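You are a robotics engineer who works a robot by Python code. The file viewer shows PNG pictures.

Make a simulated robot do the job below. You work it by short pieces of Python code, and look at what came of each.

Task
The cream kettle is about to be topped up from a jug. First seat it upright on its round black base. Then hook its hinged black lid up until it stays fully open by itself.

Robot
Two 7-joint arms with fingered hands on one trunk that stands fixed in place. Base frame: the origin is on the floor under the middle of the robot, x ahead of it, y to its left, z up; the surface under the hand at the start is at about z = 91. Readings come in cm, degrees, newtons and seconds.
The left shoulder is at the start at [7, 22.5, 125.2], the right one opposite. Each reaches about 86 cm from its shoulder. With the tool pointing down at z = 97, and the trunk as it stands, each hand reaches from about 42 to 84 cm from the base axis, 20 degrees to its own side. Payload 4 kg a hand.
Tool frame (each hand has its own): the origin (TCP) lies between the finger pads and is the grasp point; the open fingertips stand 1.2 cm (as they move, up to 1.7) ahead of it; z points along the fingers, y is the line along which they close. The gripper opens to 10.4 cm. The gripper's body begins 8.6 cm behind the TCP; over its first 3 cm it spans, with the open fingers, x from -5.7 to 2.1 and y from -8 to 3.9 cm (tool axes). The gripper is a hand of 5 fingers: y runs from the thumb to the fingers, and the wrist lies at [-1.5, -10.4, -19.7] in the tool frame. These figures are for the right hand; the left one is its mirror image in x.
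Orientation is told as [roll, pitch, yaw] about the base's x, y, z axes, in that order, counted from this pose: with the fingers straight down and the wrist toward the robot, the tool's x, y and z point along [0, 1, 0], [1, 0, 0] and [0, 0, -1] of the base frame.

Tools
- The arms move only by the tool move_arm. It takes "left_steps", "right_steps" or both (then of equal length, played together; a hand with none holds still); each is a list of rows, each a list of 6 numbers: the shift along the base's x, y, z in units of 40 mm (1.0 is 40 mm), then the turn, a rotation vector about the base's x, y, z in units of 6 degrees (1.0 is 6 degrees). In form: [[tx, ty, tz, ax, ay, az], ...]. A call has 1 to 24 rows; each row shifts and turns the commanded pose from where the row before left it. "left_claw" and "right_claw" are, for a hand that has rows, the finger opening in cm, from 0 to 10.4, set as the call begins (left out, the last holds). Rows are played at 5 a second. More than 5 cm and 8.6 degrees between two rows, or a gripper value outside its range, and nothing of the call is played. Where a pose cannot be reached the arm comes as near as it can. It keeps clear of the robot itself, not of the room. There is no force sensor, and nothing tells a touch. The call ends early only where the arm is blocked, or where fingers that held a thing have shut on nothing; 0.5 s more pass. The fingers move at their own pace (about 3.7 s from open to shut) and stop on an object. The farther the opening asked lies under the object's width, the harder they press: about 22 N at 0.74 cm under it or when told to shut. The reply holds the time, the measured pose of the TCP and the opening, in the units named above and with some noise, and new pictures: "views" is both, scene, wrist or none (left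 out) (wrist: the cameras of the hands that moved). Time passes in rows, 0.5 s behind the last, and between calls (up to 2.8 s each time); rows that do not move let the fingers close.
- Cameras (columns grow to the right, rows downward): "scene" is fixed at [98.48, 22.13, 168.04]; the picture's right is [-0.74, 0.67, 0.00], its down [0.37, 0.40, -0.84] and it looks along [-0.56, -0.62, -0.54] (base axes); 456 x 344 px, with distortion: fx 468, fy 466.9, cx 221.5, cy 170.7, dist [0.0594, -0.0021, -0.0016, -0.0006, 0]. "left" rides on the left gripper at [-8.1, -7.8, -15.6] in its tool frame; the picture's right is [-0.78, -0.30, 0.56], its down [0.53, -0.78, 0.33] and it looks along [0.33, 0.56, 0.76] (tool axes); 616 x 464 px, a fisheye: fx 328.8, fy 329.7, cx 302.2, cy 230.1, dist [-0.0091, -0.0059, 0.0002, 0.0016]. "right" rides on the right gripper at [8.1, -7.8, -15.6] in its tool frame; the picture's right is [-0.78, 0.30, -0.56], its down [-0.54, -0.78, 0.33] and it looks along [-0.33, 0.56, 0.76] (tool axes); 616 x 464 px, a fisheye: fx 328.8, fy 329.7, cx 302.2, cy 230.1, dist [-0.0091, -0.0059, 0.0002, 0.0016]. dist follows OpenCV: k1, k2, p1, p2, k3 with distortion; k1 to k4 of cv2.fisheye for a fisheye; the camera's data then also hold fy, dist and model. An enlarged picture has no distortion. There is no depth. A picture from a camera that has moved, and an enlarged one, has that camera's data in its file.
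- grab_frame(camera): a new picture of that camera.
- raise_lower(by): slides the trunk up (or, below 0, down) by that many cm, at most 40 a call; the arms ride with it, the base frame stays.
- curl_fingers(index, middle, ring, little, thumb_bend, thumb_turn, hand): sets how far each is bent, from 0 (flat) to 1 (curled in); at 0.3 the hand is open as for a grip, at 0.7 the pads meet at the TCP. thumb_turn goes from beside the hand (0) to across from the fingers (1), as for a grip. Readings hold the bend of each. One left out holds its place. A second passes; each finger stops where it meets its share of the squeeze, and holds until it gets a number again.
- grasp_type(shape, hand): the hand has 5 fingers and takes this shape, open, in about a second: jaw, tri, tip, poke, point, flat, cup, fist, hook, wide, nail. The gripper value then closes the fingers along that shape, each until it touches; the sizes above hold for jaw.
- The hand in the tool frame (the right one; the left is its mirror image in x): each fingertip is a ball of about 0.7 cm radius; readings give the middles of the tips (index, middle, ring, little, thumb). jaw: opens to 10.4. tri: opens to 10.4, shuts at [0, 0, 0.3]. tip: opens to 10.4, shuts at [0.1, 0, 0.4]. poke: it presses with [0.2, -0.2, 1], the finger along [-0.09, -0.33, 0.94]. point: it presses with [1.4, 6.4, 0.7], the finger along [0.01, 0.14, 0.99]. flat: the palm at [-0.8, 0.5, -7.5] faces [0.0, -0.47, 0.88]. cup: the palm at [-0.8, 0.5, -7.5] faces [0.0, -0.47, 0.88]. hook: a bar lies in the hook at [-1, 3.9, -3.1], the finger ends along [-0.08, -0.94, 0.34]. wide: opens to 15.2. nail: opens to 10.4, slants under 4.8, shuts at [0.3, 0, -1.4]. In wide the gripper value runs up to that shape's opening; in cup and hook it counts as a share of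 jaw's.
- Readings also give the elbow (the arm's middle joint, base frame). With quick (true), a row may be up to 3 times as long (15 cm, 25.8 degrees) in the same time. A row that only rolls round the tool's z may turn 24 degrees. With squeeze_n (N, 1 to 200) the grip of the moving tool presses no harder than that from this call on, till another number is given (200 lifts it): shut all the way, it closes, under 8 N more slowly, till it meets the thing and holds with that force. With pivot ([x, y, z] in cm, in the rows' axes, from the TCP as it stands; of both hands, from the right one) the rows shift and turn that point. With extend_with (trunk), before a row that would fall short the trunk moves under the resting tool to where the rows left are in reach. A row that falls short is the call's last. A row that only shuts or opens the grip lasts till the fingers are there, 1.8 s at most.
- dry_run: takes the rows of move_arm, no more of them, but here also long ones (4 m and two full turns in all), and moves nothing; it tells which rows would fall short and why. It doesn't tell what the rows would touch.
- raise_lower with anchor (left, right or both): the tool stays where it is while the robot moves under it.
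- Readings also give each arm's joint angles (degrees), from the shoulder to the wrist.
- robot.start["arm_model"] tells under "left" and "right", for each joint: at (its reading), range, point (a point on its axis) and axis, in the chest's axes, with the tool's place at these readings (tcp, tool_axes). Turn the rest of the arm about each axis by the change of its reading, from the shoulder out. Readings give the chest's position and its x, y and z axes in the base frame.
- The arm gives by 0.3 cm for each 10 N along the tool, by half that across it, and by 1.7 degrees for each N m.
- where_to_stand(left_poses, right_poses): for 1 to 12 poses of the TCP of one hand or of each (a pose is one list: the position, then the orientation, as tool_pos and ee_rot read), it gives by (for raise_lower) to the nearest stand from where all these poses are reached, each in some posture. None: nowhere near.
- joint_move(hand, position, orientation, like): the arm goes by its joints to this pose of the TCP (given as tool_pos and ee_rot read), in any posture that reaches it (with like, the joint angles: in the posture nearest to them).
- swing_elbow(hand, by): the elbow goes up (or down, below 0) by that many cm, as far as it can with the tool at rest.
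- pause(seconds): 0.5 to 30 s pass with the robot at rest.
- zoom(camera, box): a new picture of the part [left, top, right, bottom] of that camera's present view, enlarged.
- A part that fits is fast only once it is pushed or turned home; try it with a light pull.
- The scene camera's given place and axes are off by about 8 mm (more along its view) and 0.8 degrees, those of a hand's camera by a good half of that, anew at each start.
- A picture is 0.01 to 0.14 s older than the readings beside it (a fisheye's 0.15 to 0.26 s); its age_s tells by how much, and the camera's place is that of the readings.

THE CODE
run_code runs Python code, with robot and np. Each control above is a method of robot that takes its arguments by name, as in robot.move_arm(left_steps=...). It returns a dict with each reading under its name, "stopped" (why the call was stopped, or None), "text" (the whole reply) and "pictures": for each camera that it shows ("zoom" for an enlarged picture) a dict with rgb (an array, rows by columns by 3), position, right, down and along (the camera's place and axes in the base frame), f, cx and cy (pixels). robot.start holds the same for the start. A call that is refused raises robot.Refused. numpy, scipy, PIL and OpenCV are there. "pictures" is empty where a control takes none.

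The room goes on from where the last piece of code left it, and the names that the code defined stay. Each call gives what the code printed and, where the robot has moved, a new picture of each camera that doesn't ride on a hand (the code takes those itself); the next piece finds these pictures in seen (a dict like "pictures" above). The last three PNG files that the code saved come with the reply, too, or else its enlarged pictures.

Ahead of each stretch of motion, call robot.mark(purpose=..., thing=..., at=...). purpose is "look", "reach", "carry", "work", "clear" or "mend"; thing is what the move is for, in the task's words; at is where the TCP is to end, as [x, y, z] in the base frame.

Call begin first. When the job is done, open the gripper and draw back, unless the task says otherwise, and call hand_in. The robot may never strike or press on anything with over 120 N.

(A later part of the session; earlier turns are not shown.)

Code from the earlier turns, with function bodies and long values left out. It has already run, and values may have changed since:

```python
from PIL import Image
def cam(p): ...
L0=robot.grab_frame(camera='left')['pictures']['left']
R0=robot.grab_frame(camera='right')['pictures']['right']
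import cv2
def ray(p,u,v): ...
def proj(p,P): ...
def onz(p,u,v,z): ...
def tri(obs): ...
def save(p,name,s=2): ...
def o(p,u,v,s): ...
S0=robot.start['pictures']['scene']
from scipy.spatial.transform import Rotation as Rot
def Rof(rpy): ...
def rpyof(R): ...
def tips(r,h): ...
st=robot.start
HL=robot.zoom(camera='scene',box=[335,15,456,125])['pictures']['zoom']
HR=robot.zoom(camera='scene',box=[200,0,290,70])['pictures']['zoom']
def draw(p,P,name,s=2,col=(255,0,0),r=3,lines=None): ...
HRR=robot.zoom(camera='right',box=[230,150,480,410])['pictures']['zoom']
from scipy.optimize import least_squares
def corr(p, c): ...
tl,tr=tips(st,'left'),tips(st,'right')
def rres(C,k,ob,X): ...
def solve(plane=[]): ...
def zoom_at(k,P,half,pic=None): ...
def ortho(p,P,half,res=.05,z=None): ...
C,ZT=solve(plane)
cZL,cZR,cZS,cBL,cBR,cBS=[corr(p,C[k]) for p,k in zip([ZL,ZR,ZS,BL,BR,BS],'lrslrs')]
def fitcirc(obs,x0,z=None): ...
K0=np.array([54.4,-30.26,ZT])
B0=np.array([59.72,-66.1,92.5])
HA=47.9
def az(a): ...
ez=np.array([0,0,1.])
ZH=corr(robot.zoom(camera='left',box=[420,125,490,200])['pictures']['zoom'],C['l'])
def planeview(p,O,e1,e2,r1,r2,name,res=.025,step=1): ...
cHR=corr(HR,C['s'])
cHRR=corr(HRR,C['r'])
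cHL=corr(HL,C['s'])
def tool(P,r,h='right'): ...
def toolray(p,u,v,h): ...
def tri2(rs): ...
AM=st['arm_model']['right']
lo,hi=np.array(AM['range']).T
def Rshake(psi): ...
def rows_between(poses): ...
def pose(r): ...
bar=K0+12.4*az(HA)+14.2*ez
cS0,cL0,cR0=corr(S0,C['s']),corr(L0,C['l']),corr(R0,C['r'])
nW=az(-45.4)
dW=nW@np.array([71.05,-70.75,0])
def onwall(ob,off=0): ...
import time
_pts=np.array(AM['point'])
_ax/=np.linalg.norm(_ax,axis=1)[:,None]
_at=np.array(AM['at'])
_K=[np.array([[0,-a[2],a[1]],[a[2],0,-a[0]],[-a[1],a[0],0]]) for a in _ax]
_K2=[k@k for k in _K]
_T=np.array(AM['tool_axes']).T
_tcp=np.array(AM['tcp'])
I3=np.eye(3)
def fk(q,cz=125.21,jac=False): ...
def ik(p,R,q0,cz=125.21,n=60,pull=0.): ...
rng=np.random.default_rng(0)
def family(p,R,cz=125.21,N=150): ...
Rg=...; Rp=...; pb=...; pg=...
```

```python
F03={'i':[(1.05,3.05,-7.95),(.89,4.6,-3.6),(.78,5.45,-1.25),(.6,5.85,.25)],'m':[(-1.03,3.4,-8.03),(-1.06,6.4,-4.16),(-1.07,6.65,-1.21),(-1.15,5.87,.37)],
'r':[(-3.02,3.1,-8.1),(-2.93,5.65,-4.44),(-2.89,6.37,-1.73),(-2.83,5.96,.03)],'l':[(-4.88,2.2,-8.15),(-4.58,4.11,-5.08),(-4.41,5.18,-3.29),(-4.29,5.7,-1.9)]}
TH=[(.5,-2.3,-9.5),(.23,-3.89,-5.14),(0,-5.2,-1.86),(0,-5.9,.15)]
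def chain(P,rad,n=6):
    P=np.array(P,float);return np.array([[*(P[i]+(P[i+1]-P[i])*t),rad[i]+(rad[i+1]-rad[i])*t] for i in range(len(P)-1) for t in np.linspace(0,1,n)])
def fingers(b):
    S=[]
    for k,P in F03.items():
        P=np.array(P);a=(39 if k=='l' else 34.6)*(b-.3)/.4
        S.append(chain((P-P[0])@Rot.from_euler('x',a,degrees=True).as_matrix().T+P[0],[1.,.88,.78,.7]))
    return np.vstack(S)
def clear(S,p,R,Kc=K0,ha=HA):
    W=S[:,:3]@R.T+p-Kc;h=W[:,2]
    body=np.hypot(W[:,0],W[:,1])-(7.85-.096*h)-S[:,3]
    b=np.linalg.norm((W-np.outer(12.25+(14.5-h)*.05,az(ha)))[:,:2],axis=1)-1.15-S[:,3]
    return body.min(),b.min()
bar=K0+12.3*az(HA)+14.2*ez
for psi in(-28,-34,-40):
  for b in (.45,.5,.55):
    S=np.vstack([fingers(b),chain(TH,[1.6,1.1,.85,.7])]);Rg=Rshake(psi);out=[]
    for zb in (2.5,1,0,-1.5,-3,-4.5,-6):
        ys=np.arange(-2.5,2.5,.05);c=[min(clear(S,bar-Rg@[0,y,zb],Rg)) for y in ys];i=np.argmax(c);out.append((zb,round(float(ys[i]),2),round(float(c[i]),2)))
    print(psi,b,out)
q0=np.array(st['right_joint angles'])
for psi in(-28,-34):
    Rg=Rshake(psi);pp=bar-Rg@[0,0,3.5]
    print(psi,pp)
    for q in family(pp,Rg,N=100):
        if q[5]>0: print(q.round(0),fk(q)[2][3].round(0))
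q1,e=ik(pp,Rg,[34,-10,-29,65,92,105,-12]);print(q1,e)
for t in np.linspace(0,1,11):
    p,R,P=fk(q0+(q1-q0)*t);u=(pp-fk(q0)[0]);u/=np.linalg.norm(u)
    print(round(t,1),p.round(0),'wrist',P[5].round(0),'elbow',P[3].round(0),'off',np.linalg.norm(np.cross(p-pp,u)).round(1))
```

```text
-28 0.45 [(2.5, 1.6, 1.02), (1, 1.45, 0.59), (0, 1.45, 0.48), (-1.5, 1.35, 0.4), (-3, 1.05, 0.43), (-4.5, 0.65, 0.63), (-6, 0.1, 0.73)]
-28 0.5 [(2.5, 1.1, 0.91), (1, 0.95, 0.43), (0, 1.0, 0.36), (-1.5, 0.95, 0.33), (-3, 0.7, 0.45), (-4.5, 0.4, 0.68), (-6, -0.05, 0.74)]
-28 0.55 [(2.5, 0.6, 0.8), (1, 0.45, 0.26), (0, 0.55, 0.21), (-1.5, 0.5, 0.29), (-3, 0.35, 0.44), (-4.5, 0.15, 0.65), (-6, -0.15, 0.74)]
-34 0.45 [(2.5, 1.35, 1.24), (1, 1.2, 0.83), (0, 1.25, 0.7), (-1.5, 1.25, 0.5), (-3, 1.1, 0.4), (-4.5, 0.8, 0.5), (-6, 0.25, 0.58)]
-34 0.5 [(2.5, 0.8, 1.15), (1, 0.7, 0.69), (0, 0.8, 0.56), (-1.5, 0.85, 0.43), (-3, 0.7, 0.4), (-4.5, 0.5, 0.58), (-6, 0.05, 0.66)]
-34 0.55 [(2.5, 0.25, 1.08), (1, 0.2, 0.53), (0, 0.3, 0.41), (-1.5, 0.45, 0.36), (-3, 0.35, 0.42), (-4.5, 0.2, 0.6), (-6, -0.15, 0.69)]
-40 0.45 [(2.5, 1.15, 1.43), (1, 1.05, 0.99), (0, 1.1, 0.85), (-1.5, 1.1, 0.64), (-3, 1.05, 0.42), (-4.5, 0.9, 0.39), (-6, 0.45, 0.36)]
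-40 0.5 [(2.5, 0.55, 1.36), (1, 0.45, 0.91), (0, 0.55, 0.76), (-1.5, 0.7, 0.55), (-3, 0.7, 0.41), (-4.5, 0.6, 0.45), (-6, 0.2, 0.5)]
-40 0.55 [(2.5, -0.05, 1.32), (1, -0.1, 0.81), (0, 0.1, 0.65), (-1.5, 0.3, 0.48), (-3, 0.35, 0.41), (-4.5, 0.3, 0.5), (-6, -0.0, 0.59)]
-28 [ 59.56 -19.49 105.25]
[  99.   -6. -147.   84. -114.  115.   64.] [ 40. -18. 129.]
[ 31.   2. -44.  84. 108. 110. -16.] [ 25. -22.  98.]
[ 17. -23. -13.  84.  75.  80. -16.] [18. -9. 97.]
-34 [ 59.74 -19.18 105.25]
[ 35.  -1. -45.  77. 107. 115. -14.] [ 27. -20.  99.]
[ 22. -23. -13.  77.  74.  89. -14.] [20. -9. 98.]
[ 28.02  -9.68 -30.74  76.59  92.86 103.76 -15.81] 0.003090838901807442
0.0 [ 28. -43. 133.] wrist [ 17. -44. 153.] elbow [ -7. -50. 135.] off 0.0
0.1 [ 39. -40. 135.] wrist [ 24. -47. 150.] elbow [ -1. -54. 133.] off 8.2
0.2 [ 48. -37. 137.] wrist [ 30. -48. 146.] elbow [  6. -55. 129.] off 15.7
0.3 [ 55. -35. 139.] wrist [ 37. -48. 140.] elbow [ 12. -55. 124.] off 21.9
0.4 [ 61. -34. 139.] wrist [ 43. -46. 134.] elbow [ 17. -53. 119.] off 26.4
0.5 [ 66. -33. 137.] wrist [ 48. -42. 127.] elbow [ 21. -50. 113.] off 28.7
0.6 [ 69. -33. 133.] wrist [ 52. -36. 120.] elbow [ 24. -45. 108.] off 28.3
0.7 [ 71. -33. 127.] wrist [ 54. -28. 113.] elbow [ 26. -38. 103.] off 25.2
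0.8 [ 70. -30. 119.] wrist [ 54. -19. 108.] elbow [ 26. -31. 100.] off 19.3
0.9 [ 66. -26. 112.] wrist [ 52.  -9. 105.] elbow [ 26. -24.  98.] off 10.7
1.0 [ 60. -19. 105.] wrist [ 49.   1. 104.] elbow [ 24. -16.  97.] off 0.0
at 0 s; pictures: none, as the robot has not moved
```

```python
from scipy.spatial.transform import Slerp
PSI=-34;Rg=Rshake(PSI);pp=bar-Rg@[0,.8,3.8]
p0,Rs=pose(st)
def ang(A,B): return np.degrees(Rot.from_matrix(A@B.T).magnitude())
def f(q):
    p,R,P=fk(q);r=[(q[5]-28)*1.,*(p-[45,-28,122])*.5,ang(R,Rs)*.05,ang(R,Rg)*.05,*(q-q0)*.015,*(q-q1)*.015,(q[4]-105)*.05]
    return r
qm=least_squares(f,[20,50,-25,110,100,25,0],bounds=(lo+8,hi-8)).x
pm,Rm,P=fk(qm);print(qm,pm,rpyof(Rm),ang(Rm,Rs),ang(Rm,Rg),ang(Rs,Rg))
for t in np.linspace(0,1,9):
    p,R,P=fk(q0+(qm-q0)*t);print(round(t,2),p.round(0),'wrist',P[5].round(0),'elbow',P[3].round(0),'cam',(p+R@[8.1,-7.8,-15.6]).round(0))
def bez(P,t):
    P=[np.array(a,float) for a in P]
    while len(P)>1: P=[a+(b-a)*t for a,b in zip(P[:-1],P[1:])]
    return P[0]
def slerp(A,B,t): return (Rot.from_rotvec(Rot.from_matrix(B@A.T).as_rotvec()*t).as_matrix())@A
S=np.vstack([fingers(.5),chain(TH,[1.6,1.1,.85,.7])])
q=qm
for t in np.linspace(0,1,17):
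    p=bez([pm,pm+[4,8,0],pp-4*Rg[:,2]-3*Rg[:,1]+3*ez,pp],t);R=slerp(Rm,Rg,t);q,e=ik(p,R,q);P=fk(q)[2]
    print(round(t,2),p.round(1),q.round(0),round(e,2),P[5].round(0),P[3].round(0),np.round(clear(S,p,R),1),(S[:,:3]@R.T+p)[:,2].min().round(1))
```

```text
[-19.35  43.18   5.67 136.   100.58  28.   -20.53] [ 47.43 -28.77 120.77] [ 96.42 -51.72 -68.43] 94.42404849515982 76.83898326887164 141.15746315234043
0.0 [ 28. -43. 133.] wrist [ 17. -44. 153.] elbow [ -7. -50. 135.] cam [ 20. -34. 149.]
0.12 [ 36. -38. 130.] wrist [ 24. -43. 149.] elbow [ -1. -53. 135.] cam [ 25. -33. 145.]
0.25 [ 42. -32. 127.] wrist [ 29. -41. 143.] elbow [  4. -55. 132.] cam [ 28. -31. 141.]
0.38 [ 45. -26. 125.] wrist [ 33. -40. 137.] elbow [  8. -55. 128.] cam [ 30. -29. 137.]
0.5 [ 47. -21. 124.] wrist [ 35. -38. 131.] elbow [ 10. -55. 122.] cam [ 31. -28. 132.]
0.62 [ 48. -19. 124.] wrist [ 35. -37. 125.] elbow [ 11. -54. 116.] cam [ 31. -27. 128.]
0.75 [ 49. -19. 124.] wrist [ 34. -35. 119.] elbow [  9. -52. 110.] cam [ 31. -26. 124.]
0.88 [ 49. -23. 123.] wrist [ 31. -34. 114.] elbow [  6. -49. 105.] cam [ 30. -26. 121.]
1.0 [ 47. -29. 121.] wrist [ 28. -33. 110.] elbow [  1. -45. 102.] cam [ 29. -26. 119.]
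0.0 [ 47.4 -28.8 120.8] [-19.  43.   6. 136. 101.  28. -21.] 0.0 [ 28. -33. 110.] [  1. -45. 102.] [-0.5 13.8] 116.1
0.06 [ 48.2 -27.3 120.6] [-14.  39.  -2. 137. 106.  33. -31.] 0.0 [ 29. -29. 110.] [  3. -43. 100.] [-1.5 12.6] 116.2
0.12 [ 49.  -25.8 120.2] [ -9.  34.  -9. 136. 106.  38. -38.] 0.01 [ 29. -26. 109.] [  5. -41.  98.] [-2.2 11.4] 116.1
0.19 [ 49.9 -24.4 119.6] [ -5.  28. -14. 134. 104.  42. -42.] 0.01 [ 30. -23. 109.] [  6. -38.  96.] [-2.5 10.3] 115.7
0.25 [ 50.8 -23.1 118.8] [ -2.  22. -19. 132. 100.  46. -43.] 0.0 [ 31. -20. 108.] [  8. -34.  94.] [-2.3  9.2] 115.1
0.31 [ 51.8 -21.9 117.8] [ -0.  16. -22. 128.  95.  50. -43.] 0.0 [ 33. -17. 108.] [  9. -31.  93.] [-2.   8.1] 113.9
0.38 [ 52.7 -20.7 116.6] [  2.  10. -25. 124.  90.  54. -41.] 0.0 [ 34. -14. 107.] [ 10. -28.  93.] [-1.4  7.2] 112.4
0.44 [ 53.6 -19.7 115.4] [  4.   6. -26. 119.  86.  58. -39.] 0.0 [ 35. -11. 106.] [ 11. -25.  92.] [-0.7  6.3] 110.9
0.5 [ 54.6 -18.8 114.1] [  6.   1. -27. 114.  82.  62. -36.] 0.0 [ 37.  -9. 105.] [ 12. -22.  93.] [-0.   5.5] 109.4
0.56 [ 55.5 -18.  112.8] [  7.  -3. -28. 108.  79.  67. -33.] 0.0 [ 38.  -6. 105.] [ 13. -20.  93.] [0.7 4.9] 107.9
0.62 [ 56.3 -17.5 111.5] [ 10.  -6. -28. 103.  77.  71. -30.] 0.0 [ 40.  -4. 104.] [ 14. -18.  93.] [1.3 4.3] 106.4
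0.69 [ 57.1 -17.1 110.2] [ 12. -10. -27.  97.  76.  75. -27.] 0.0 [ 41.  -3. 104.] [ 15. -16.  94.] [1.7 3.8] 105.1
0.75 [ 57.9 -16.9 108.9] [ 14. -13. -26.  92.  75.  79. -24.] 0.0 [ 43.  -1. 103.] [ 16. -14.  95.] [2.1 3.3] 103.8
0.81 [ 58.5 -16.9 107.8] [ 16. -15. -24.  87.  75.  83. -21.] 0.0 [ 45.   0. 103.] [ 18. -13.  95.] [2.3 2.9] 102.6
0.88 [ 59.1 -17.1 106.8] [ 19. -18. -22.  82.  76.  87. -18.] 0.0 [ 46.   1. 103.] [ 19. -12.  96.] [2.3 2.5] 101.7
0.94 [ 59.6 -17.6 105.9] [ 21. -20. -19.  78.  77.  90. -16.] 0.0 [ 48.   1. 103.] [ 20. -11.  97.] [2.1 2.2] 100.9
1.0 [ 59.9 -18.3 105.3] [ 24. -21. -17.  75.  78.  92. -14.] 0.0 [ 49.   1. 104.] [ 21. -10.  98.] [1.5 2.1] 100.4
at 0 s; pictures: none, as the robot has not moved
```

```python
def f(q):
    p,R,P=fk(q);r=[(q[5]-25)*1.,*(p-[49,-17,122])*.5,ang(R,Rs)*.05,ang(R,Rg)*.05,*(q-q0)*.015,*(q-q1)*.03,(q[4]-105)*.05]
    for t in(.25,.5,.75): r+=list((fk(q0+(q-q0)*t)[0]-(p0+(p-p0)*t))*.15)
    return r
qm=least_squares(f,[20,50,-25,110,100,25,0],bounds=(lo+12,hi-12)).x
pm,Rm,P=fk(qm);print(qm,pm,rpyof(Rm),ang(Rm,Rs),ang(Rm,Rg),ang(Rs,Rg))
for t in np.linspace(0,1,9):
    p,R,P=fk(q0+(qm-q0)*t);print(round(t,2),p.round(0),'wrist',P[5].round(0),'elbow',P[3].round(0),'cam',(p+R@[8.1,-7.8,-15.6]).round(0))
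q=qm
for t in np.linspace(0,1,15):
    p=bez([pm,pm+[3,3,-3],pp-3*Rg[:,2]-1.5*Rg[:,1]+3*ez,pp],t);R=slerp(Rm,Rg,t);q,e=ik(p,R,q);P=fk(q)[2]
    print(round(t,2),p.round(1),q.round(0),round(e,2),P[5].round(0),P[3].round(0),np.round(clear(S,p,R),1),(S[:,:3]@R.T+p)[:,2].min().round(1))
```

```text
[ 13.92  66.3  -27.31 132.   117.74  25.09 -15.38] [ 50.75 -17.3  121.22] [ 78.75 -49.97 -29.31] 83.49873173220129 100.16644782197515 141.15746315234043
0.0 [ 28. -43. 133.] wrist [ 17. -44. 153.] elbow [ -7. -50. 135.] cam [ 20. -34. 149.]
0.12 [ 35. -39. 131.] wrist [ 23. -44. 149.] elbow [ -3. -52. 135.] cam [ 24. -34. 146.]
0.25 [ 40. -34. 128.] wrist [ 27. -43. 145.] elbow [  1. -54. 133.] cam [ 27. -33. 143.]
0.38 [ 44. -29. 126.] wrist [ 31. -42. 140.] elbow [  4. -55. 131.] cam [ 30. -31. 139.]
0.5 [ 47. -25. 125.] wrist [ 34. -40. 134.] elbow [  7. -55. 128.] cam [ 31. -30. 135.]
0.62 [ 48. -21. 124.] wrist [ 35. -38. 129.] elbow [ 10. -55. 124.] cam [ 32. -28. 132.]
0.75 [ 50. -18. 123.] wrist [ 36. -36. 124.] elbow [ 11. -55. 120.] cam [ 33. -26. 128.]
0.88 [ 50. -17. 122.] wrist [ 35. -33. 119.] elbow [ 12. -54. 116.] cam [ 33. -24. 125.]
1.0 [ 51. -17. 121.] wrist [ 34. -30. 115.] elbow [ 12. -52. 112.] cam [ 32. -23. 122.]
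0.0 [ 50.8 -17.3 121.2] [ 14.  66. -27. 132. 118.  25. -15.] 0.0 [ 34. -30. 115.] [ 12. -52. 112.] [-0.3  5.8] 116.7
0.07 [ 51.4 -16.7 120.5] [ 16.  61. -33. 133. 122.  34. -25.] 0.0 [ 33. -27. 113.] [ 13. -51. 109.] [0.3 5.7] 116.1
0.14 [ 52.1 -16.3 119.6] [ 16.  54. -36. 133. 122.  42. -31.] 0.0 [ 33. -24. 112.] [ 14. -49. 106.] [0.8 5.3] 115.4
0.21 [ 52.9 -15.9 118.5] [ 16.  47. -38. 131. 120.  49. -35.] 0.01 [ 33. -21. 110.] [ 15. -46. 103.] [1.3 5. ] 114.6
0.29 [ 53.6 -15.7 117.3] [ 15.  40. -40. 129. 115.  55. -36.] 0.0 [ 33. -19. 109.] [ 15. -43. 100.] [1.7 4.6] 113.6
0.36 [ 54.4 -15.6 116. ] [ 15.  33. -41. 125. 110.  60. -37.] 0.0 [ 34. -16. 107.] [ 16. -39.  98.] [2.1 4.3] 112.6
0.43 [ 55.1 -15.5 114.6] [ 15.  26. -42. 121. 106.  65. -36.] 0.0 [ 35. -13. 106.] [ 16. -36.  96.] [2.2 3.9] 110.8
0.5 [ 55.9 -15.6 113.2] [ 15.  20. -42. 116. 101.  70. -34.] 0.0 [ 36. -10. 105.] [ 16. -33.  95.] [2.2 3.6] 109.0
0.57 [ 56.6 -15.8 111.9] [ 15.  14. -42. 111.  98.  75. -32.] 0.0 [ 37.  -8. 104.] [ 17. -29.  95.] [2.3 3.3] 107.2
0.64 [ 57.3 -16.  110.5] [ 17.   9. -42. 105.  95.  80. -30.] 0.0 [ 39.  -6. 103.] [ 18. -27.  94.] [2.3 3. ] 105.6
0.71 [ 57.9 -16.3 109.2] [ 18.   4. -40.  99.  93.  85. -27.] 0.0 [ 41.  -4. 103.] [ 19. -24.  94.] [2.3 2.8] 104.2
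0.79 [ 58.5 -16.7 108. ] [ 20.  -0. -38.  93.  91.  90. -24.] 0.0 [ 43.  -2. 103.] [ 20. -21.  95.] [2.2 2.5] 102.9
0.86 [ 59.1 -17.2 106.9] [ 22.  -4. -36.  87.  91.  94. -21.] 0.0 [ 45.  -0. 103.] [ 21. -19.  95.] [2.  2.2] 101.8
0.93 [ 59.5 -17.7 106. ] [ 25.  -8. -33.  81.  91.  99. -18.] 0.0 [ 47.   1. 103.] [ 22. -17.  96.] [1.8 2.1] 101.0
1.0 [ 59.9 -18.3 105.3] [ 28. -12. -30.  75.  91. 103. -15.] 0.0 [ 49.   1. 104.] [ 24. -15.  98.] [1.5 2.1] 100.4
at 0 s; pictures: none, as the robot has not moved
```

```python
def show(r):
    print('t',r['t'],'stopped',r['stopped']);
    for k in ('tool_pos','ee_rot','gripper_width','shape','bend','fingertips','joint angles','elbow'): print(' ',k,r.get('right_'+k))
    print('  chest',r.get('chest position'),'left',r.get('left_tool_pos'))
robot.mark(purpose='reach',thing="the cream kettle's handle",at=[float(v) for v in bar-Rg@[0,.2,-6]])
r=robot.curl_fingers(hand='right',index=.5,middle=.5,ring=.5,little=.5,thumb_bend=.22);show(r)
r=robot.joint_move(hand='right',position=[float(v) for v in pm],orientation=[float(v) for v in rpyof(Rm)],like=[float(v) for v in qm]);show(r)
pc,Rc=pose(r)
path=[(bez([pc,pc+[3,3,-3],pp-3*Rg[:,2]-1.5*Rg[:,1]+3*ez,pp],t),slerp(Rc,Rg,t)) for t in np.r_[0,np.cumsum([.6]+[1]*12+[.7,.4])/13.7]]
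print(robot.dry_run(right_steps=rows_between(path))['text'])
```

```text
t 1.3 stopped None
  tool_pos [27.85, -42.61, 133.32]
  ee_rot [0.0, -0.1, 0.0]
  gripper_width 9.3
  shape fingers
  bend [0.42, 0.5, 0.49, 0.5, 0.37, 0.98]
  fingertips [[0.68, 4.25, 0.52], [-1.08, 3.3, 0.45], [-2.85, 3.39, 0.09], [-4.24, 3.49, -1.26], [-0.16, -6.52, -0.11]]
  joint angles [60.7, 123.0, -15.1, 117.4, 122.0, -86.4, 15.0]
  elbow [-7.03, -50.67, 135.43]
  chest [-0.04, -0.04, 125.21] left [36.79, -6.42, 140.73]
Traceback (most recent call last):
  File "code14", line 8, in <module>
    r=robot.joint_move(hand='right',position=[float(v) for v in pm],orientation=[float(v) for v in rpyof(Rm)],like=[float(v) for v in qm]);show(r)
Refused: it found no way there; nothing moved
at 1 s; pictures: scene
```

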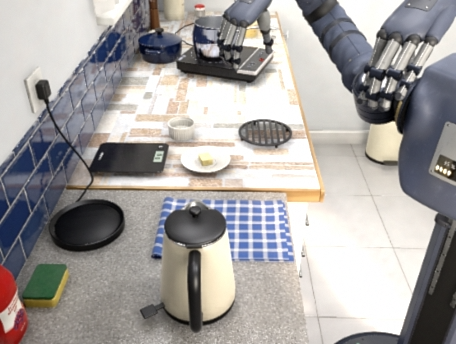

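```python
pc,Rc=pose(r)
pg=bar-Rg@[0,.2,-6];Rp=Rshake(PSI+15);pb=B0+12.3*az(HA+15)+14.2*ez-Rp@[0,.2,-6]
pathA=[(pc,Rc)]+[fk(q0+(qm-q0)*t)[:2] for t in np.linspace(0,1,13)[1:]]
pathB=[(bez([pm,pm+[3,3,-3],pp-3*Rg[:,2]-1.5*Rg[:,1]+3*ez,pp],t),slerp(Rm,Rg,t)) for t in np.linspace(0,1,7)[1:]]
pathC=[(pg,Rg),(pg+5*ez,Rg),(pb+4*ez,Rp),(pb,Rp)]
d=robot.dry_run(right_steps=rows_between(pathA+pathB+pathC));print(d['text']);print({k:v for k,v in d.items() if k not in('text','pictures')})
for p,R in [(pm,Rm),(pp,Rg),(pg,Rg),(pb,Rp)]:
    print(robot.where_to_stand(right_poses=[[float(v) for v in [*p,*rpyof(R)]]])['text'])
```

```text
every row is in reach
right fingertips at the last pose, as now bent (base frame): [[70.2, -60.9, 107.4], [70.4, -60.1, 105.6], [70.1, -60.1, 103.9], [68.8, -59.8, 102.5], [73.1, -50.6, 106.6]]
{'stopped': None, 'every row is in reach': '', 'right fingertips at the last pose, as now bent (base frame)': [[70.2, -60.9, 107.4], [70.4, -60.1, 105.6], [70.1, -60.1, 103.9], [68.8, -59.8, 102.5], [73.1, -50.6, 106.6]]}
by: 0.0
by: -10.0
by: -20.0
by: -20.0
at 1 s; pictures: scene
```

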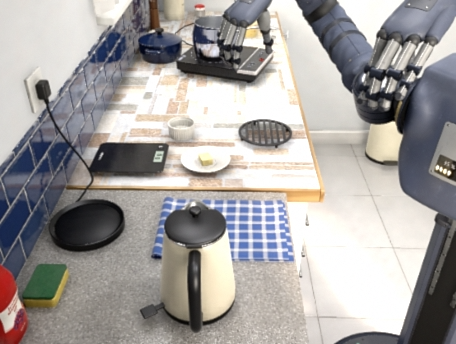

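```python
tc=tri([o(cS0,968,572,3),o(cR0,144,868,2)]);print('table corner',tc)
e1=onz(*o(cS0,858,580,3),ZT);e2=onz(*o(cS0,925,1030,3),ZT);print(e1,e2)
tW=az(44.6)
def dbox(P,c,tmax):
    # counter occupying n>=c.n, t<=tmax, z<=c.z
    return np.sqrt(np.maximum(0,c@nW-P@nW)**2+np.maximum(0,P@tW-tmax)**2+np.maximum(0,P[...,2]-c[2])**2)
def elbow_worst(p,R,cz=125.21):
    sh=np.array([6.95,-22.52,cz]);w=p+R@[-1.5,-10.4,-19.7];d=np.linalg.norm(w-sh);u=(w-sh)/d;a=(33.05**2-31.06**2+d*d)/(2*d);rad=np.sqrt(max(0,33.05**2-a*a))
    v=np.cross(u,ez);v/=np.linalg.norm(v);v2=np.cross(u,v);th=np.linspace(0,6.28,180)
    E=sh+a*u+rad*(np.outer(np.cos(th),v)+np.outer(np.sin(th),v2))
    return w.round(0),dbox(E,e1,1e3).min().round(1),dbox(E,tc[0],tc[0]@tW).min().round(1)
for p,R in pathA[6:]+pathB+pathC: print(p.round(0),elbow_worst(p,R))
z=robot.zoom(camera='scene',box=[250,0,456,160])['pictures']['zoom'];P=fk(q0)[2]
draw(corr(z,C['s']),P,'a.png',3,lines=[P[1:6]]);print(z['f'],(P[2]-z['position'])@z['along'])
```

```text
table corner (array([  4.23, -35.  ,  91.25]), [0.1, 0.1])
[ 12.46 -41.45  91.05] [46.7  -7.21 91.05]
[ 47. -25. 125.] (array([ 34., -40., 134.]), np.float64(12.9), np.float64(15.7))
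[ 48. -22. 124.] (array([ 35., -39., 131.]), np.float64(10.1), np.float64(13.5))
[ 49. -20. 123.] (array([ 35., -37., 127.]), np.float64(7.6), np.float64(11.4))
[ 50. -18. 123.] (array([ 36., -36., 124.]), np.float64(5.7), np.float64(9.6))
[ 50. -17. 123.] (array([ 35., -34., 121.]), np.float64(5.3), np.float64(8.0))
[ 51. -17. 122.] (array([ 35., -32., 118.]), np.float64(5.8), np.float64(6.5))
[ 51. -17. 121.] (array([ 34., -30., 115.]), np.float64(6.6), np.float64(5.3))
[ 52. -16. 119.] (array([ 33., -23., 111.]), np.float64(6.6), np.float64(4.9))
[ 54. -16. 116.] (array([ 34., -17., 108.]), np.float64(5.8), np.float64(6.7))
[ 56. -16. 113.] (array([ 36., -10., 105.]), np.float64(5.3), np.float64(11.0))
[ 57. -16. 110.] (array([ 39.,  -5., 103.]), np.float64(5.7), np.float64(16.6))
[ 59. -17. 107.] (array([ 44.,  -1., 103.]), np.float64(7.2), np.float64(22.4))
[ 60. -18. 105.] (array([ 49.,   1., 104.]), np.float64(9.5), np.float64(28.1))
[ 68. -24. 105.] (array([ 57.,  -5., 104.]), np.float64(11.2), np.float64(30.8))
[ 68. -24. 110.] (array([ 57.,  -5., 109.]), np.float64(11.7), np.float64(31.4))
[ 71. -57. 111.] (array([ 56., -41., 109.]), np.float64(9.7), np.float64(17.1))
[ 71. -57. 107.] (array([ 56., -41., 105.]), np.float64(9.1), np.float64(16.6))
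1020.6 109.0673265173312
at 1 s; pictures: a.png
```

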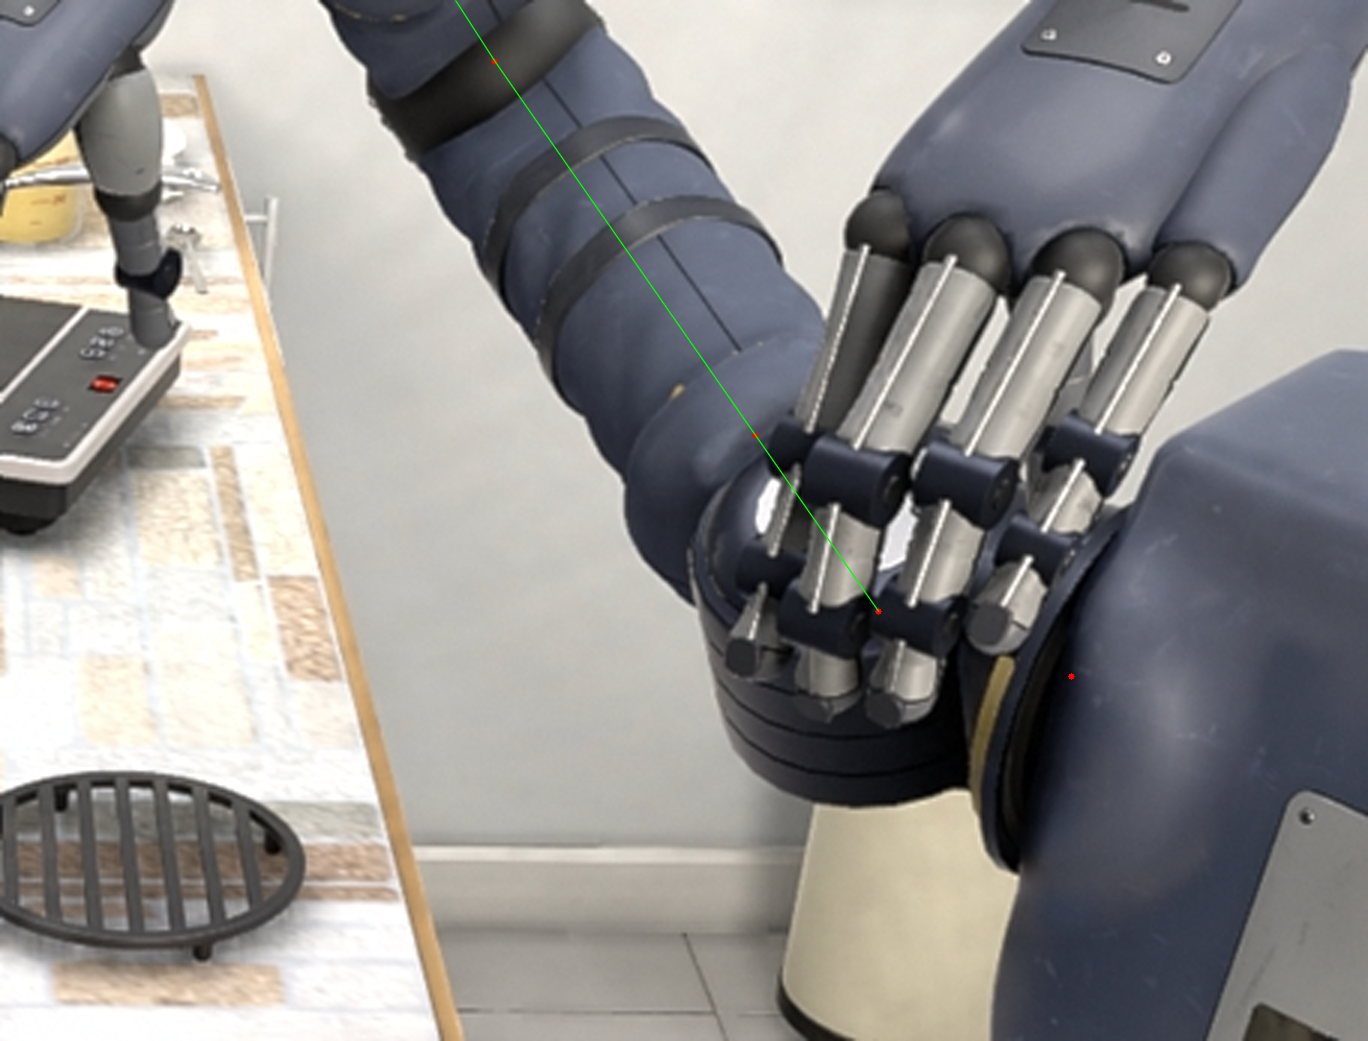

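```python
q1,_=ik(pp,Rg,[28,-12,-28,75,90,102,-15])
Sh=np.vstack([fingers(.5)[::3],chain(TH,[1.6,1.1,.85,.7])[::3],[[-1.5,-10.4,-19.7,6],[-1.5,-6,-14,5],[-1.5,-1.5,-10.5,4],[8.1,-7.8,-15.6,3]]])
def kclear(W,rad,Kc=K0,ha=HA):
    D=W-Kc;h=D[:,2];rr=np.hypot(D[:,0],D[:,1])
    a=rr-(7.85-.096*np.minimum(h,20));b=h-20.5
    body=np.where((a>0)&(b>0),np.hypot(a,b),np.maximum(a,b))
    knob=np.linalg.norm(D-(-1.25*az(ha)+21.7*ez),axis=1)-1.3
    Hs=chain([5*az(ha)+17.8*ez,11*az(ha)+17.8*ez,12.25*az(ha)+15*ez,12.7*az(ha)+5*ez],[1.15]*4)
    hd=np.linalg.norm(D[:,None]-Hs[None,:,:3],axis=2).min(1)-1.15
    sp=np.linalg.norm(D-(-6*az(ha)+17.7*ez),axis=1)-2.5
    return (np.minimum.reduce([body,knob,hd,sp])-rad).min()
LH=np.vstack([tl,[[33,-5,148],[29,-14.4,156]]])
ts=np.linspace(0,1,21)
def f(x):
    Q=[bez([q0,x[:7],x[7:],q1],t) for t in ts];PR=[fk(q) for q in Q];r=[]
    for i in range(1,len(ts)):
        p,R,P=PR[i];r+=list((p-PR[i-1][0])*.6)+[ang(R,PR[i-1][1])*.4]+list((Q[i]-Q[i-1])*.15)
        _,a,b=elbow_worst2(p,R);W=Sh[:,:3]@R.T+p
        need=min(4,1.2+(1-ts[i])*14)
        r+=[3*max(0,8-a),3*max(0,8-b),4*max(0,need-kclear(W,Sh[:,3])),2*max(0,8-(np.linalg.norm(W[:,None]-LH[None],axis=2).min(1)-Sh[:,3]).min())]
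        r+=list(np.maximum(0,Q[i]-hi+10))+list(np.maximum(0,lo+9-Q[i]))
    return r
def elbow_worst2(p,R,cz=125.21):
    sh=np.array([6.95,-22.52,cz]);w=p+R@[-1.5,-10.4,-19.7];d=np.linalg.norm(w-sh);u=(w-sh)/d;a=(33.05**2-31.06**2+d*d)/(2*d);rad=np.sqrt(max(0,33.05**2-a*a))
    v=np.cross(u,ez);v/=np.linalg.norm(v);v2=np.cross(u,v);th=np.linspace(0,6.28,180)
    E=sh+a*u+rad*(np.outer(np.cos(th),v)+np.outer(np.sin(th),v2))
    return w,dbox(E,e1,1e3).min(),dbox(E,tc[0],tc[0]@tW).min()
t0=time.time();sol=least_squares(f,np.r_[(q0+2*qm)/3,(2*qm+q1)/3],max_nfev=40);x=sol.x;print(time.time()-t0,sol.cost)
tt=np.linspace(0,1,201);PR=[fk(bez([q0,x[:7],x[7:],q1],t)) for t in tt]
sarc=np.r_[0,np.cumsum([max(ang(a[1],b[1])/8.5,np.linalg.norm(a[0]-b[0])/4.8) for a,b in zip(PR[:-1],PR[1:])])];print('rows needed',sarc[-1])
w=np.array([.6]+[1]*21+[.75,.4]);tq=np.interp(np.r_[0,np.cumsum(w)]/w.sum()*sarc[-1],sarc,tt)
pathA=[]
for t in tq:
    q=bez([q0,x[:7],x[7:],q1],t);p,R,P=fk(q);pathA.append((p,R));print(p.round(1),q.round(0),P[3].round(0),elbow_worst(p,R),kclear(Sh[:,:3]@R.T+p,Sh[:,3]).round(1))
pathA[0]=(pc,Rc);pathA[-1]=(pp,Rg)
print(robot.dry_run(right_steps=rows_between(pathA))['text'])
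print(robot.dry_run(right_steps=rows_between(pathA[:1]+pathA[3:20]+pathA[22:]+pathC))['text'])
```

```text
2.4832663536071777 244.2954213471834
rows needed 21.82519018567525
[ 27.8 -42.5 133.3] [ 61. 123. -15. 117. 122. -86.  15.] [ -7. -50. 135.] (array([ 17., -44., 153.]), np.float64(32.3), np.float64(32.1)) 28.7
[ 29.1 -41.6 133.1] [ 60. 126. -18. 118. 126. -79.  15.] [ -8. -50. 136.] (array([ 18., -45., 152.]), np.float64(31.2), np.float64(31.0)) 27.7
[ 31.5 -40.5 133.1] [ 59. 128. -23. 118. 131. -68.  13.] [ -9. -49. 137.] (array([ 19., -46., 151.]), np.float64(29.3), np.float64(29.1)) 26.3
[ 34.2 -39.8 133.5] [ 58. 128. -27. 118. 134. -58.  11.] [ -9. -49. 137.] (array([ 20., -47., 149.]), np.float64(27.3), np.float64(27.2)) 25.3
[ 37.1 -39.3 134. ] [ 58. 127. -30. 118. 137. -49.   8.] [ -8. -50. 137.] (array([ 21., -48., 147.]), np.float64(25.3), np.float64(25.1)) 24.9
[ 40.  -39.  134.7] [ 58. 124. -33. 118. 139. -39.   5.] [ -7. -50. 136.] (array([ 23., -48., 145.]), np.float64(23.1), np.float64(23.1)) 24.6
[ 42.9 -38.9 135.4] [ 57. 121. -36. 118. 141. -30.   2.] [ -5. -52. 135.] (array([ 25., -49., 143.]), np.float64(21.0), np.float64(21.0)) 23.9
[ 46.  -38.8 136. ] [ 57. 116. -39. 118. 142. -20.  -1.] [ -3. -53. 134.] (array([ 27., -49., 141.]), np.float64(18.8), np.float64(19.1)) 22.5
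[ 49.2 -38.8 136.5] [ 57. 110. -42. 117. 143. -10.  -5.] [ -1. -54. 132.] (array([ 29., -49., 138.]), np.float64(16.6), np.float64(17.2)) 20.8
[ 52.5 -38.5 136.7] [ 57. 103. -44. 117. 143.   1.  -9.] [  2. -55. 130.] (array([ 32., -48., 135.]), np.float64(14.5), np.float64(15.7)) 19.3
[ 55.8 -37.8 136.6] [ 57.  95. -46. 116. 143.  12. -14.] [  6. -56. 127.] (array([ 35., -46., 132.]), np.float64(12.5), np.float64(14.5)) 18.1
[ 59.2 -36.6 136.1] [ 57.  86. -48. 115. 142.  24. -18.] [ 11. -55. 124.] (array([ 39., -43., 129.]), np.float64(10.7), np.float64(13.9)) 16.2
[ 62.3 -34.5 135.1] [ 57.  75. -50. 113. 141.  36. -23.] [ 16. -54. 121.] (array([ 42., -38., 126.]), np.float64(9.2), np.float64(14.0)) 11.0
[ 64.9 -31.5 133.9] [ 56.  64. -51. 111. 138.  48. -28.] [ 21. -51. 117.] (array([ 45., -33., 124.]), np.float64(8.1), np.float64(15.1)) 6.5
[ 66.7 -28.1 132.3] [ 55.  52. -52. 109. 135.  60. -32.] [ 25. -47. 114.] (array([ 47., -27., 121.]), np.float64(7.6), np.float64(17.1)) 4.1
[ 67.5 -24.5 130.7] [ 54.  40. -52. 106. 132.  70. -35.] [ 29. -43. 111.] (array([ 48., -20., 120.]), np.float64(7.8), np.float64(19.9)) 4.2
[ 67.6 -21.3 128.9] [ 53.  30. -51. 103. 128.  78. -37.] [ 31. -38. 108.] (array([ 49., -14., 119.]), np.float64(8.3), np.float64(22.8)) 7.3
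[ 67.1 -18.6 127. ] [ 51.  20. -50. 100. 123.  86. -37.] [ 32. -33. 106.] (array([ 49.,  -9., 118.]), np.float64(9.0), np.float64(25.6)) 9.4
[ 66.3 -16.6 124.7] [ 48.  12. -48.  96. 118.  92. -37.] [ 32. -28. 104.] (array([ 48.,  -5., 118.]), np.float64(9.7), np.float64(28.0)) 8.9
[ 65.2 -15.2 122. ] [ 45.   4. -45.  93. 113.  97. -36.] [ 31. -23. 103.] (array([ 48.,  -2., 117.]), np.float64(10.4), np.float64(29.7)) 7.6
[ 64.  -14.7 118.5] [ 41.  -3. -42.  88. 107. 100. -32.] [ 30. -20. 102.] (array([ 48.,   1., 115.]), np.float64(10.9), np.float64(30.7)) 5.1
[ 62.7 -15.2 114.2] [ 37.  -8. -37.  84. 101. 102. -27.] [ 28. -17. 100.] (array([ 49.,   2., 112.]), np.float64(10.9), np.float64(30.7)) 2.5
[ 61.4 -16.4 110. ] [ 32. -11. -33.  79.  95. 103. -22.] [ 26. -15.  99.] (array([ 49.,   2., 109.]), np.float64(10.4), np.float64(29.8)) 1.2
[ 60.5 -17.6 106.9] [ 29. -12. -30.  76.  92. 102. -18.] [ 24. -15.  98.] (array([ 49.,   2., 106.]), np.float64(9.8), np.float64(28.7)) 1.7
[ 59.9 -18.3 105.3] [ 28. -12. -28.  75.  90. 102. -15.] [ 23. -14.  98.] (array([ 49.,   1., 104.]), np.float64(9.5), np.float64(28.1)) 1.5
every row is in reach
right fingertips at the last pose, as now bent (base frame): [[58.1, -22.0, 105.9], [58.5, -21.2, 104.1], [58.2, -21.2, 102.4], [57.0, -20.5, 101.0], [63.6, -12.8, 105.1]]
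every row is in reach
right fingertips at the last pose, as now bent (base frame): [[70.2, -60.9, 107.4], [70.4, -60.1, 105.6], [70.1, -60.1, 103.9], [68.8, -59.8, 102.5], [73.1, -50.6, 106.6]]
at 1 s; pictures: scene
```

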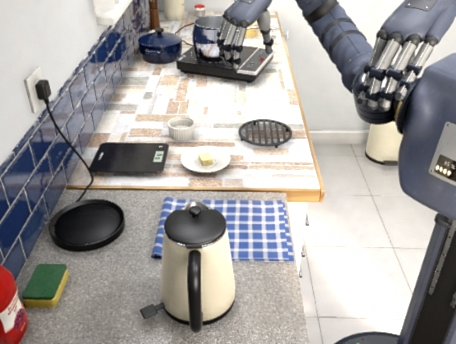

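```python
pp=bar-Rg@[0,.9,4.3];q1,_=ik(pp,Rg,[27,-12,-28,77,90,102,-15])
def f(x):
    Q=[bez([q0,x[:7],x[7:14],x[14:],q1],t) for t in ts];PR=[fk(q) for q in Q];r=[]
    for i in range(1,len(ts)):
        p,R,P=PR[i];r+=list((p-PR[i-1][0])*1.2)+[ang(R,PR[i-1][1])*.5]+list((Q[i]-Q[i-1])*.15)
        _,a,b=elbow_worst2(p,R);W=Sh[:,:3]@R.T+p
        need=min(6,1.6+np.linalg.norm(p-pp)*.25)
        r+=[4*max(0,7.8-a),4*max(0,7.8-b),5*max(0,need-kclear(W,Sh[:,3])),2*max(0,8-(np.linalg.norm(W[:,None]-LH[None],axis=2).min(1)-Sh[:,3]).min())]
        r+=list(np.maximum(0,Q[i]-hi+10))+list(np.maximum(0,lo+9-Q[i]))
    return r
sol=least_squares(f,np.r_[(q0+qm)/2,qm,(qm+q1)/2],max_nfev=60);x=sol.x;print(sol.cost)
Qb=[q0,x[:7],x[7:14],x[14:],q1]
PR=[fk(bez(Qb,t)) for t in tt]
sarc=np.r_[0,np.cumsum([max(ang(a[1],b[1])/8.5,np.linalg.norm(a[0]-b[0])/4.8) for a,b in zip(PR[:-1],PR[1:])])];print('rows needed',sarc[-1])
w=np.array([.6]+[1]*21+[.75,.4]);tq=np.interp(np.r_[0,np.cumsum(w)]/w.sum()*sarc[-1],sarc,tt)
pathA=[]
for t in tq:
    q=bez(Qb,t);p,R,P=fk(q);pathA.append((p,R));print(p.round(1),q.round(0),P[3].round(0),elbow_worst(p,R),kclear(Sh[:,:3]@R.T+p,Sh[:,3]).round(1))
pathA[0]=(pc,Rc);pathA[-1]=(pp,Rg)
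rowsA=rows_between(pathA);print(max(np.linalg.norm(a[:3])*4 for a in rowsA),max(np.linalg.norm(a[3:])*6 for a in rowsA))
print(robot.dry_run(right_steps=rowsA)['text'])
print(robot.dry_run(right_steps=rows_between(pathA[:1]+pathA[3:20]+pathA[22:]+pathC))['text'])
```

```text
453.2133776692167
rows needed 20.845937660027936
[ 27.8 -42.5 133.3] [ 61. 123. -15. 117. 122. -86.  15.] [ -7. -50. 135.] (array([ 17., -44., 153.]), np.float64(32.3), np.float64(32.1)) 28.7
[ 30.3 -42.6 132.7] [ 58. 127. -20. 118. 125. -75.  13.] [ -9. -49. 137.] (array([ 19., -45., 152.]), np.float64(30.5), np.float64(30.3)) 27.0
[ 33.7 -42.4 132.1] [ 54. 132. -26. 118. 129. -60.   9.] [ -9. -48. 139.] (array([ 20., -46., 149.]), np.float64(27.8), np.float64(27.6)) 25.1
[ 36.5 -41.9 132. ] [ 52. 133. -30. 119. 134. -47.   5.] [ -9. -47. 140.] (array([ 21., -47., 147.]), np.float64(25.4), np.float64(25.3)) 24.1
[ 39.  -41.3 132.2] [ 51. 133. -33. 120. 138. -36.   1.] [ -9. -48. 140.] (array([ 22., -47., 145.]), np.float64(23.2), np.float64(23.1)) 23.6
[ 41.4 -40.7 132.7] [ 50. 131. -36. 122. 142. -27.  -3.] [ -8. -48. 140.] (array([ 23., -48., 143.]), np.float64(21.0), np.float64(21.0)) 23.2
[ 43.8 -40.1 133.2] [ 50. 127. -38. 122. 146. -17.  -7.] [ -7. -49. 139.] (array([ 24., -48., 141.]), np.float64(18.8), np.float64(18.9)) 21.7
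[ 46.2 -39.4 133.8] [ 50. 123. -40. 123. 150.  -8. -12.] [ -5. -51. 137.] (array([ 26., -47., 139.]), np.float64(16.6), np.float64(17.0)) 20.3
[ 48.7 -38.7 134.3] [ 50. 117. -41. 124. 152.   2. -17.] [ -3. -53. 135.] (array([ 28., -47., 136.]), np.float64(14.5), np.float64(15.2)) 18.8
[ 51.4 -37.8 134.6] [ 51. 109. -42. 124. 154.  12. -22.] [  1. -54. 132.] (array([ 30., -45., 134.]), np.float64(12.4), np.float64(13.8)) 17.3
[ 54.4 -36.6 134.8] [ 51.  99. -43. 124. 155.  22. -28.] [  5. -55. 129.] (array([ 33., -43., 131.]), np.float64(10.6), np.float64(12.8)) 16.1
[ 57.4 -35.  134.7] [ 52.  88. -44. 123. 154.  33. -34.] [ 10. -55. 125.] (array([ 36., -40., 129.]), np.float64(9.1), np.float64(12.6)) 15.4
[ 60.3 -33.  134.3] [ 52.  75. -45. 121. 151.  44. -39.] [ 15. -54. 120.] (array([ 40., -35., 126.]), np.float64(8.0), np.float64(13.1)) 11.7
[ 62.6 -30.9 133.5] [ 51.  63. -45. 118. 146.  55. -43.] [ 20. -51. 116.] (array([ 42., -31., 124.]), np.float64(7.3), np.float64(14.4)) 8.2
[ 64.3 -28.8 132.5] [ 51.  52. -46. 115. 140.  64. -46.] [ 25. -48. 113.] (array([ 44., -26., 123.]), np.float64(7.2), np.float64(16.4)) 6.2
[ 65.3 -26.7 131. ] [ 50.  41. -46. 112. 134.  72. -48.] [ 28. -43. 110.] (array([ 46., -21., 121.]), np.float64(7.4), np.float64(18.7)) 5.8
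[ 65.6 -24.7 129.2] [ 49.  32. -45. 108. 127.  80. -49.] [ 30. -39. 107.] (array([ 47., -16., 120.]), np.float64(7.8), np.float64(21.2)) 7.0
[ 65.3 -22.8 127.1] [ 47.  23. -45. 104. 120.  87. -49.] [ 31. -34. 105.] (array([ 48., -12., 119.]), np.float64(8.3), np.float64(23.6)) 7.8
[ 64.4 -20.9 124.7] [ 45.  14. -44. 100. 113.  93. -48.] [ 31. -29. 103.] (array([ 48.,  -8., 117.]), np.float64(8.8), np.float64(25.9)) 8.0
[ 63.1 -19.1 121.9] [ 42.   6. -43.  95. 105.  98. -46.] [ 30. -25. 102.] (array([ 48.,  -4., 116.]), np.float64(9.5), np.float64(27.9)) 6.4
[ 61.5 -17.4 118.5] [ 39.  -2. -41.  89.  98. 103. -41.] [ 29. -20. 101.] (array([ 48.,  -0., 114.]), np.float64(10.1), np.float64(29.3)) 4.9
[ 60.1 -16.4 114.4] [ 35.  -8. -38.  83.  92. 105. -34.] [ 27. -17.  99.] (array([ 48.,   2., 111.]), np.float64(10.4), np.float64(29.9)) 3.5
[ 59.5 -16.6 110.1] [ 31. -11. -33.  79.  89. 105. -25.] [ 25. -15.  99.] (array([ 49.,   3., 107.]), np.float64(10.2), np.float64(29.4)) 2.7
[ 59.5 -17.4 106.9] [ 28. -13. -30.  76.  89. 104. -19.] [ 24. -14.  98.] (array([ 49.,   2., 105.]), np.float64(9.8), np.float64(28.6)) 2.5
[ 59.6 -18.  105.3] [ 27. -13. -29.  75.  89. 102. -15.] [ 23. -14.  98.] (array([ 49.,   2., 104.]), np.float64(9.5), np.float64(28.1)) 1.8
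4.381197867185848 7.789371635143295
every row is in reach
right fingertips at the last pose, as now bent (base frame): [[57.7, -21.6, 105.9], [58.1, -20.9, 104.1], [57.8, -20.8, 102.4], [56.7, -20.2, 101.0], [63.2, -12.4, 105.1]]
every row is in reach
right fingertips at the last pose, as now bent (base frame): [[70.2, -60.9, 107.4], [70.4, -60.1, 105.6], [70.1, -60.1, 103.9], [68.8, -59.8, 102.5], [73.1, -50.6, 106.6]]
at 1 s; pictures: scene
```

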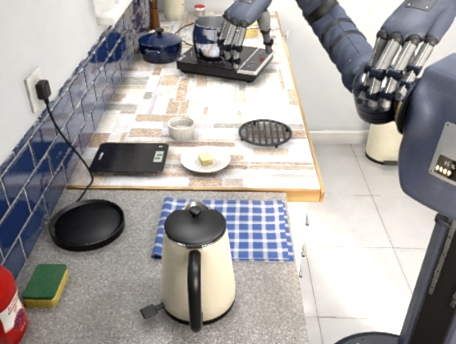

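```python
robot.mark(purpose='reach',thing="the cream kettle's handle",at=[float(v) for v in pp])
r=robot.move_arm(right_steps=rowsA);show(r)
R1=robot.grab_frame(camera='right')['pictures']['right'];cR1=corr(R1,C['r'])
def circ(c,rad,ax=ez,n=48):
    u=np.cross(ax,[1,0,0]);u/=np.linalg.norm(u);v=np.cross(ax,u);th=np.linspace(0,2*np.pi,n);return c+rad*(np.outer(np.cos(th),u)+np.outer(np.sin(th),v))
def klines(Kc=K0,RK=None,ha=HA):
    if RK is None: RK=Rot.from_euler('z',ha,degrees=True).as_matrix()
    Ls=[circ(np.zeros(3)+.3*ez,7.75),circ(19.96*ez,5.89),np.array([[6,0,17.7],[10,0,17.8],[11.6,0,17],[12.25,0,14.5],[12.7,0,6],[11,0,4.6],[7.5,0,3.6]]),circ(np.array([-1.25,0,22.3]),1.),np.array([[6.2,-1.4,19.9],[6.2,1.4,19.9]]),np.array([[-4.24,-4,19.96],[-4.24,4,19.96]])]
    return [Kc+L@RK.T for L in Ls]
draw(cR1,tips(r,'right'),'a.png',2,lines=klines())
z=corr(robot.zoom(camera='left',box=[370,100,560,270])['pictures']['zoom'],C['l']);draw(z,tips(r,'right'),'b.png',2,lines=klines())
```

```text
t 6.9 stopped None
  tool_pos [59.7, -18.05, 105.19]
  ee_rot [90.0, -0.1, -123.8]
  gripper_width 8.44
  shape fingers
  bend [0.5, 0.5, 0.5, 0.5, 0.28, 0.97]
  fingertips [[0.63, 3.29, 0.42], [-1.08, 3.3, 0.45], [-2.85, 3.39, 0.09], [-4.24, 3.54, -1.16], [-0.16, -6.52, -0.11]]
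  joint angles [34.5, -2.7, -44.6, 75.6, -73.8, -115.1, 166.3]
  elbow [26.81, -19.46, 98.85]
  chest [0.04, 0.04, 125.3] left [36.81, -6.4, 140.74]
at 7 s; pictures: scene, a.png, b.png
```

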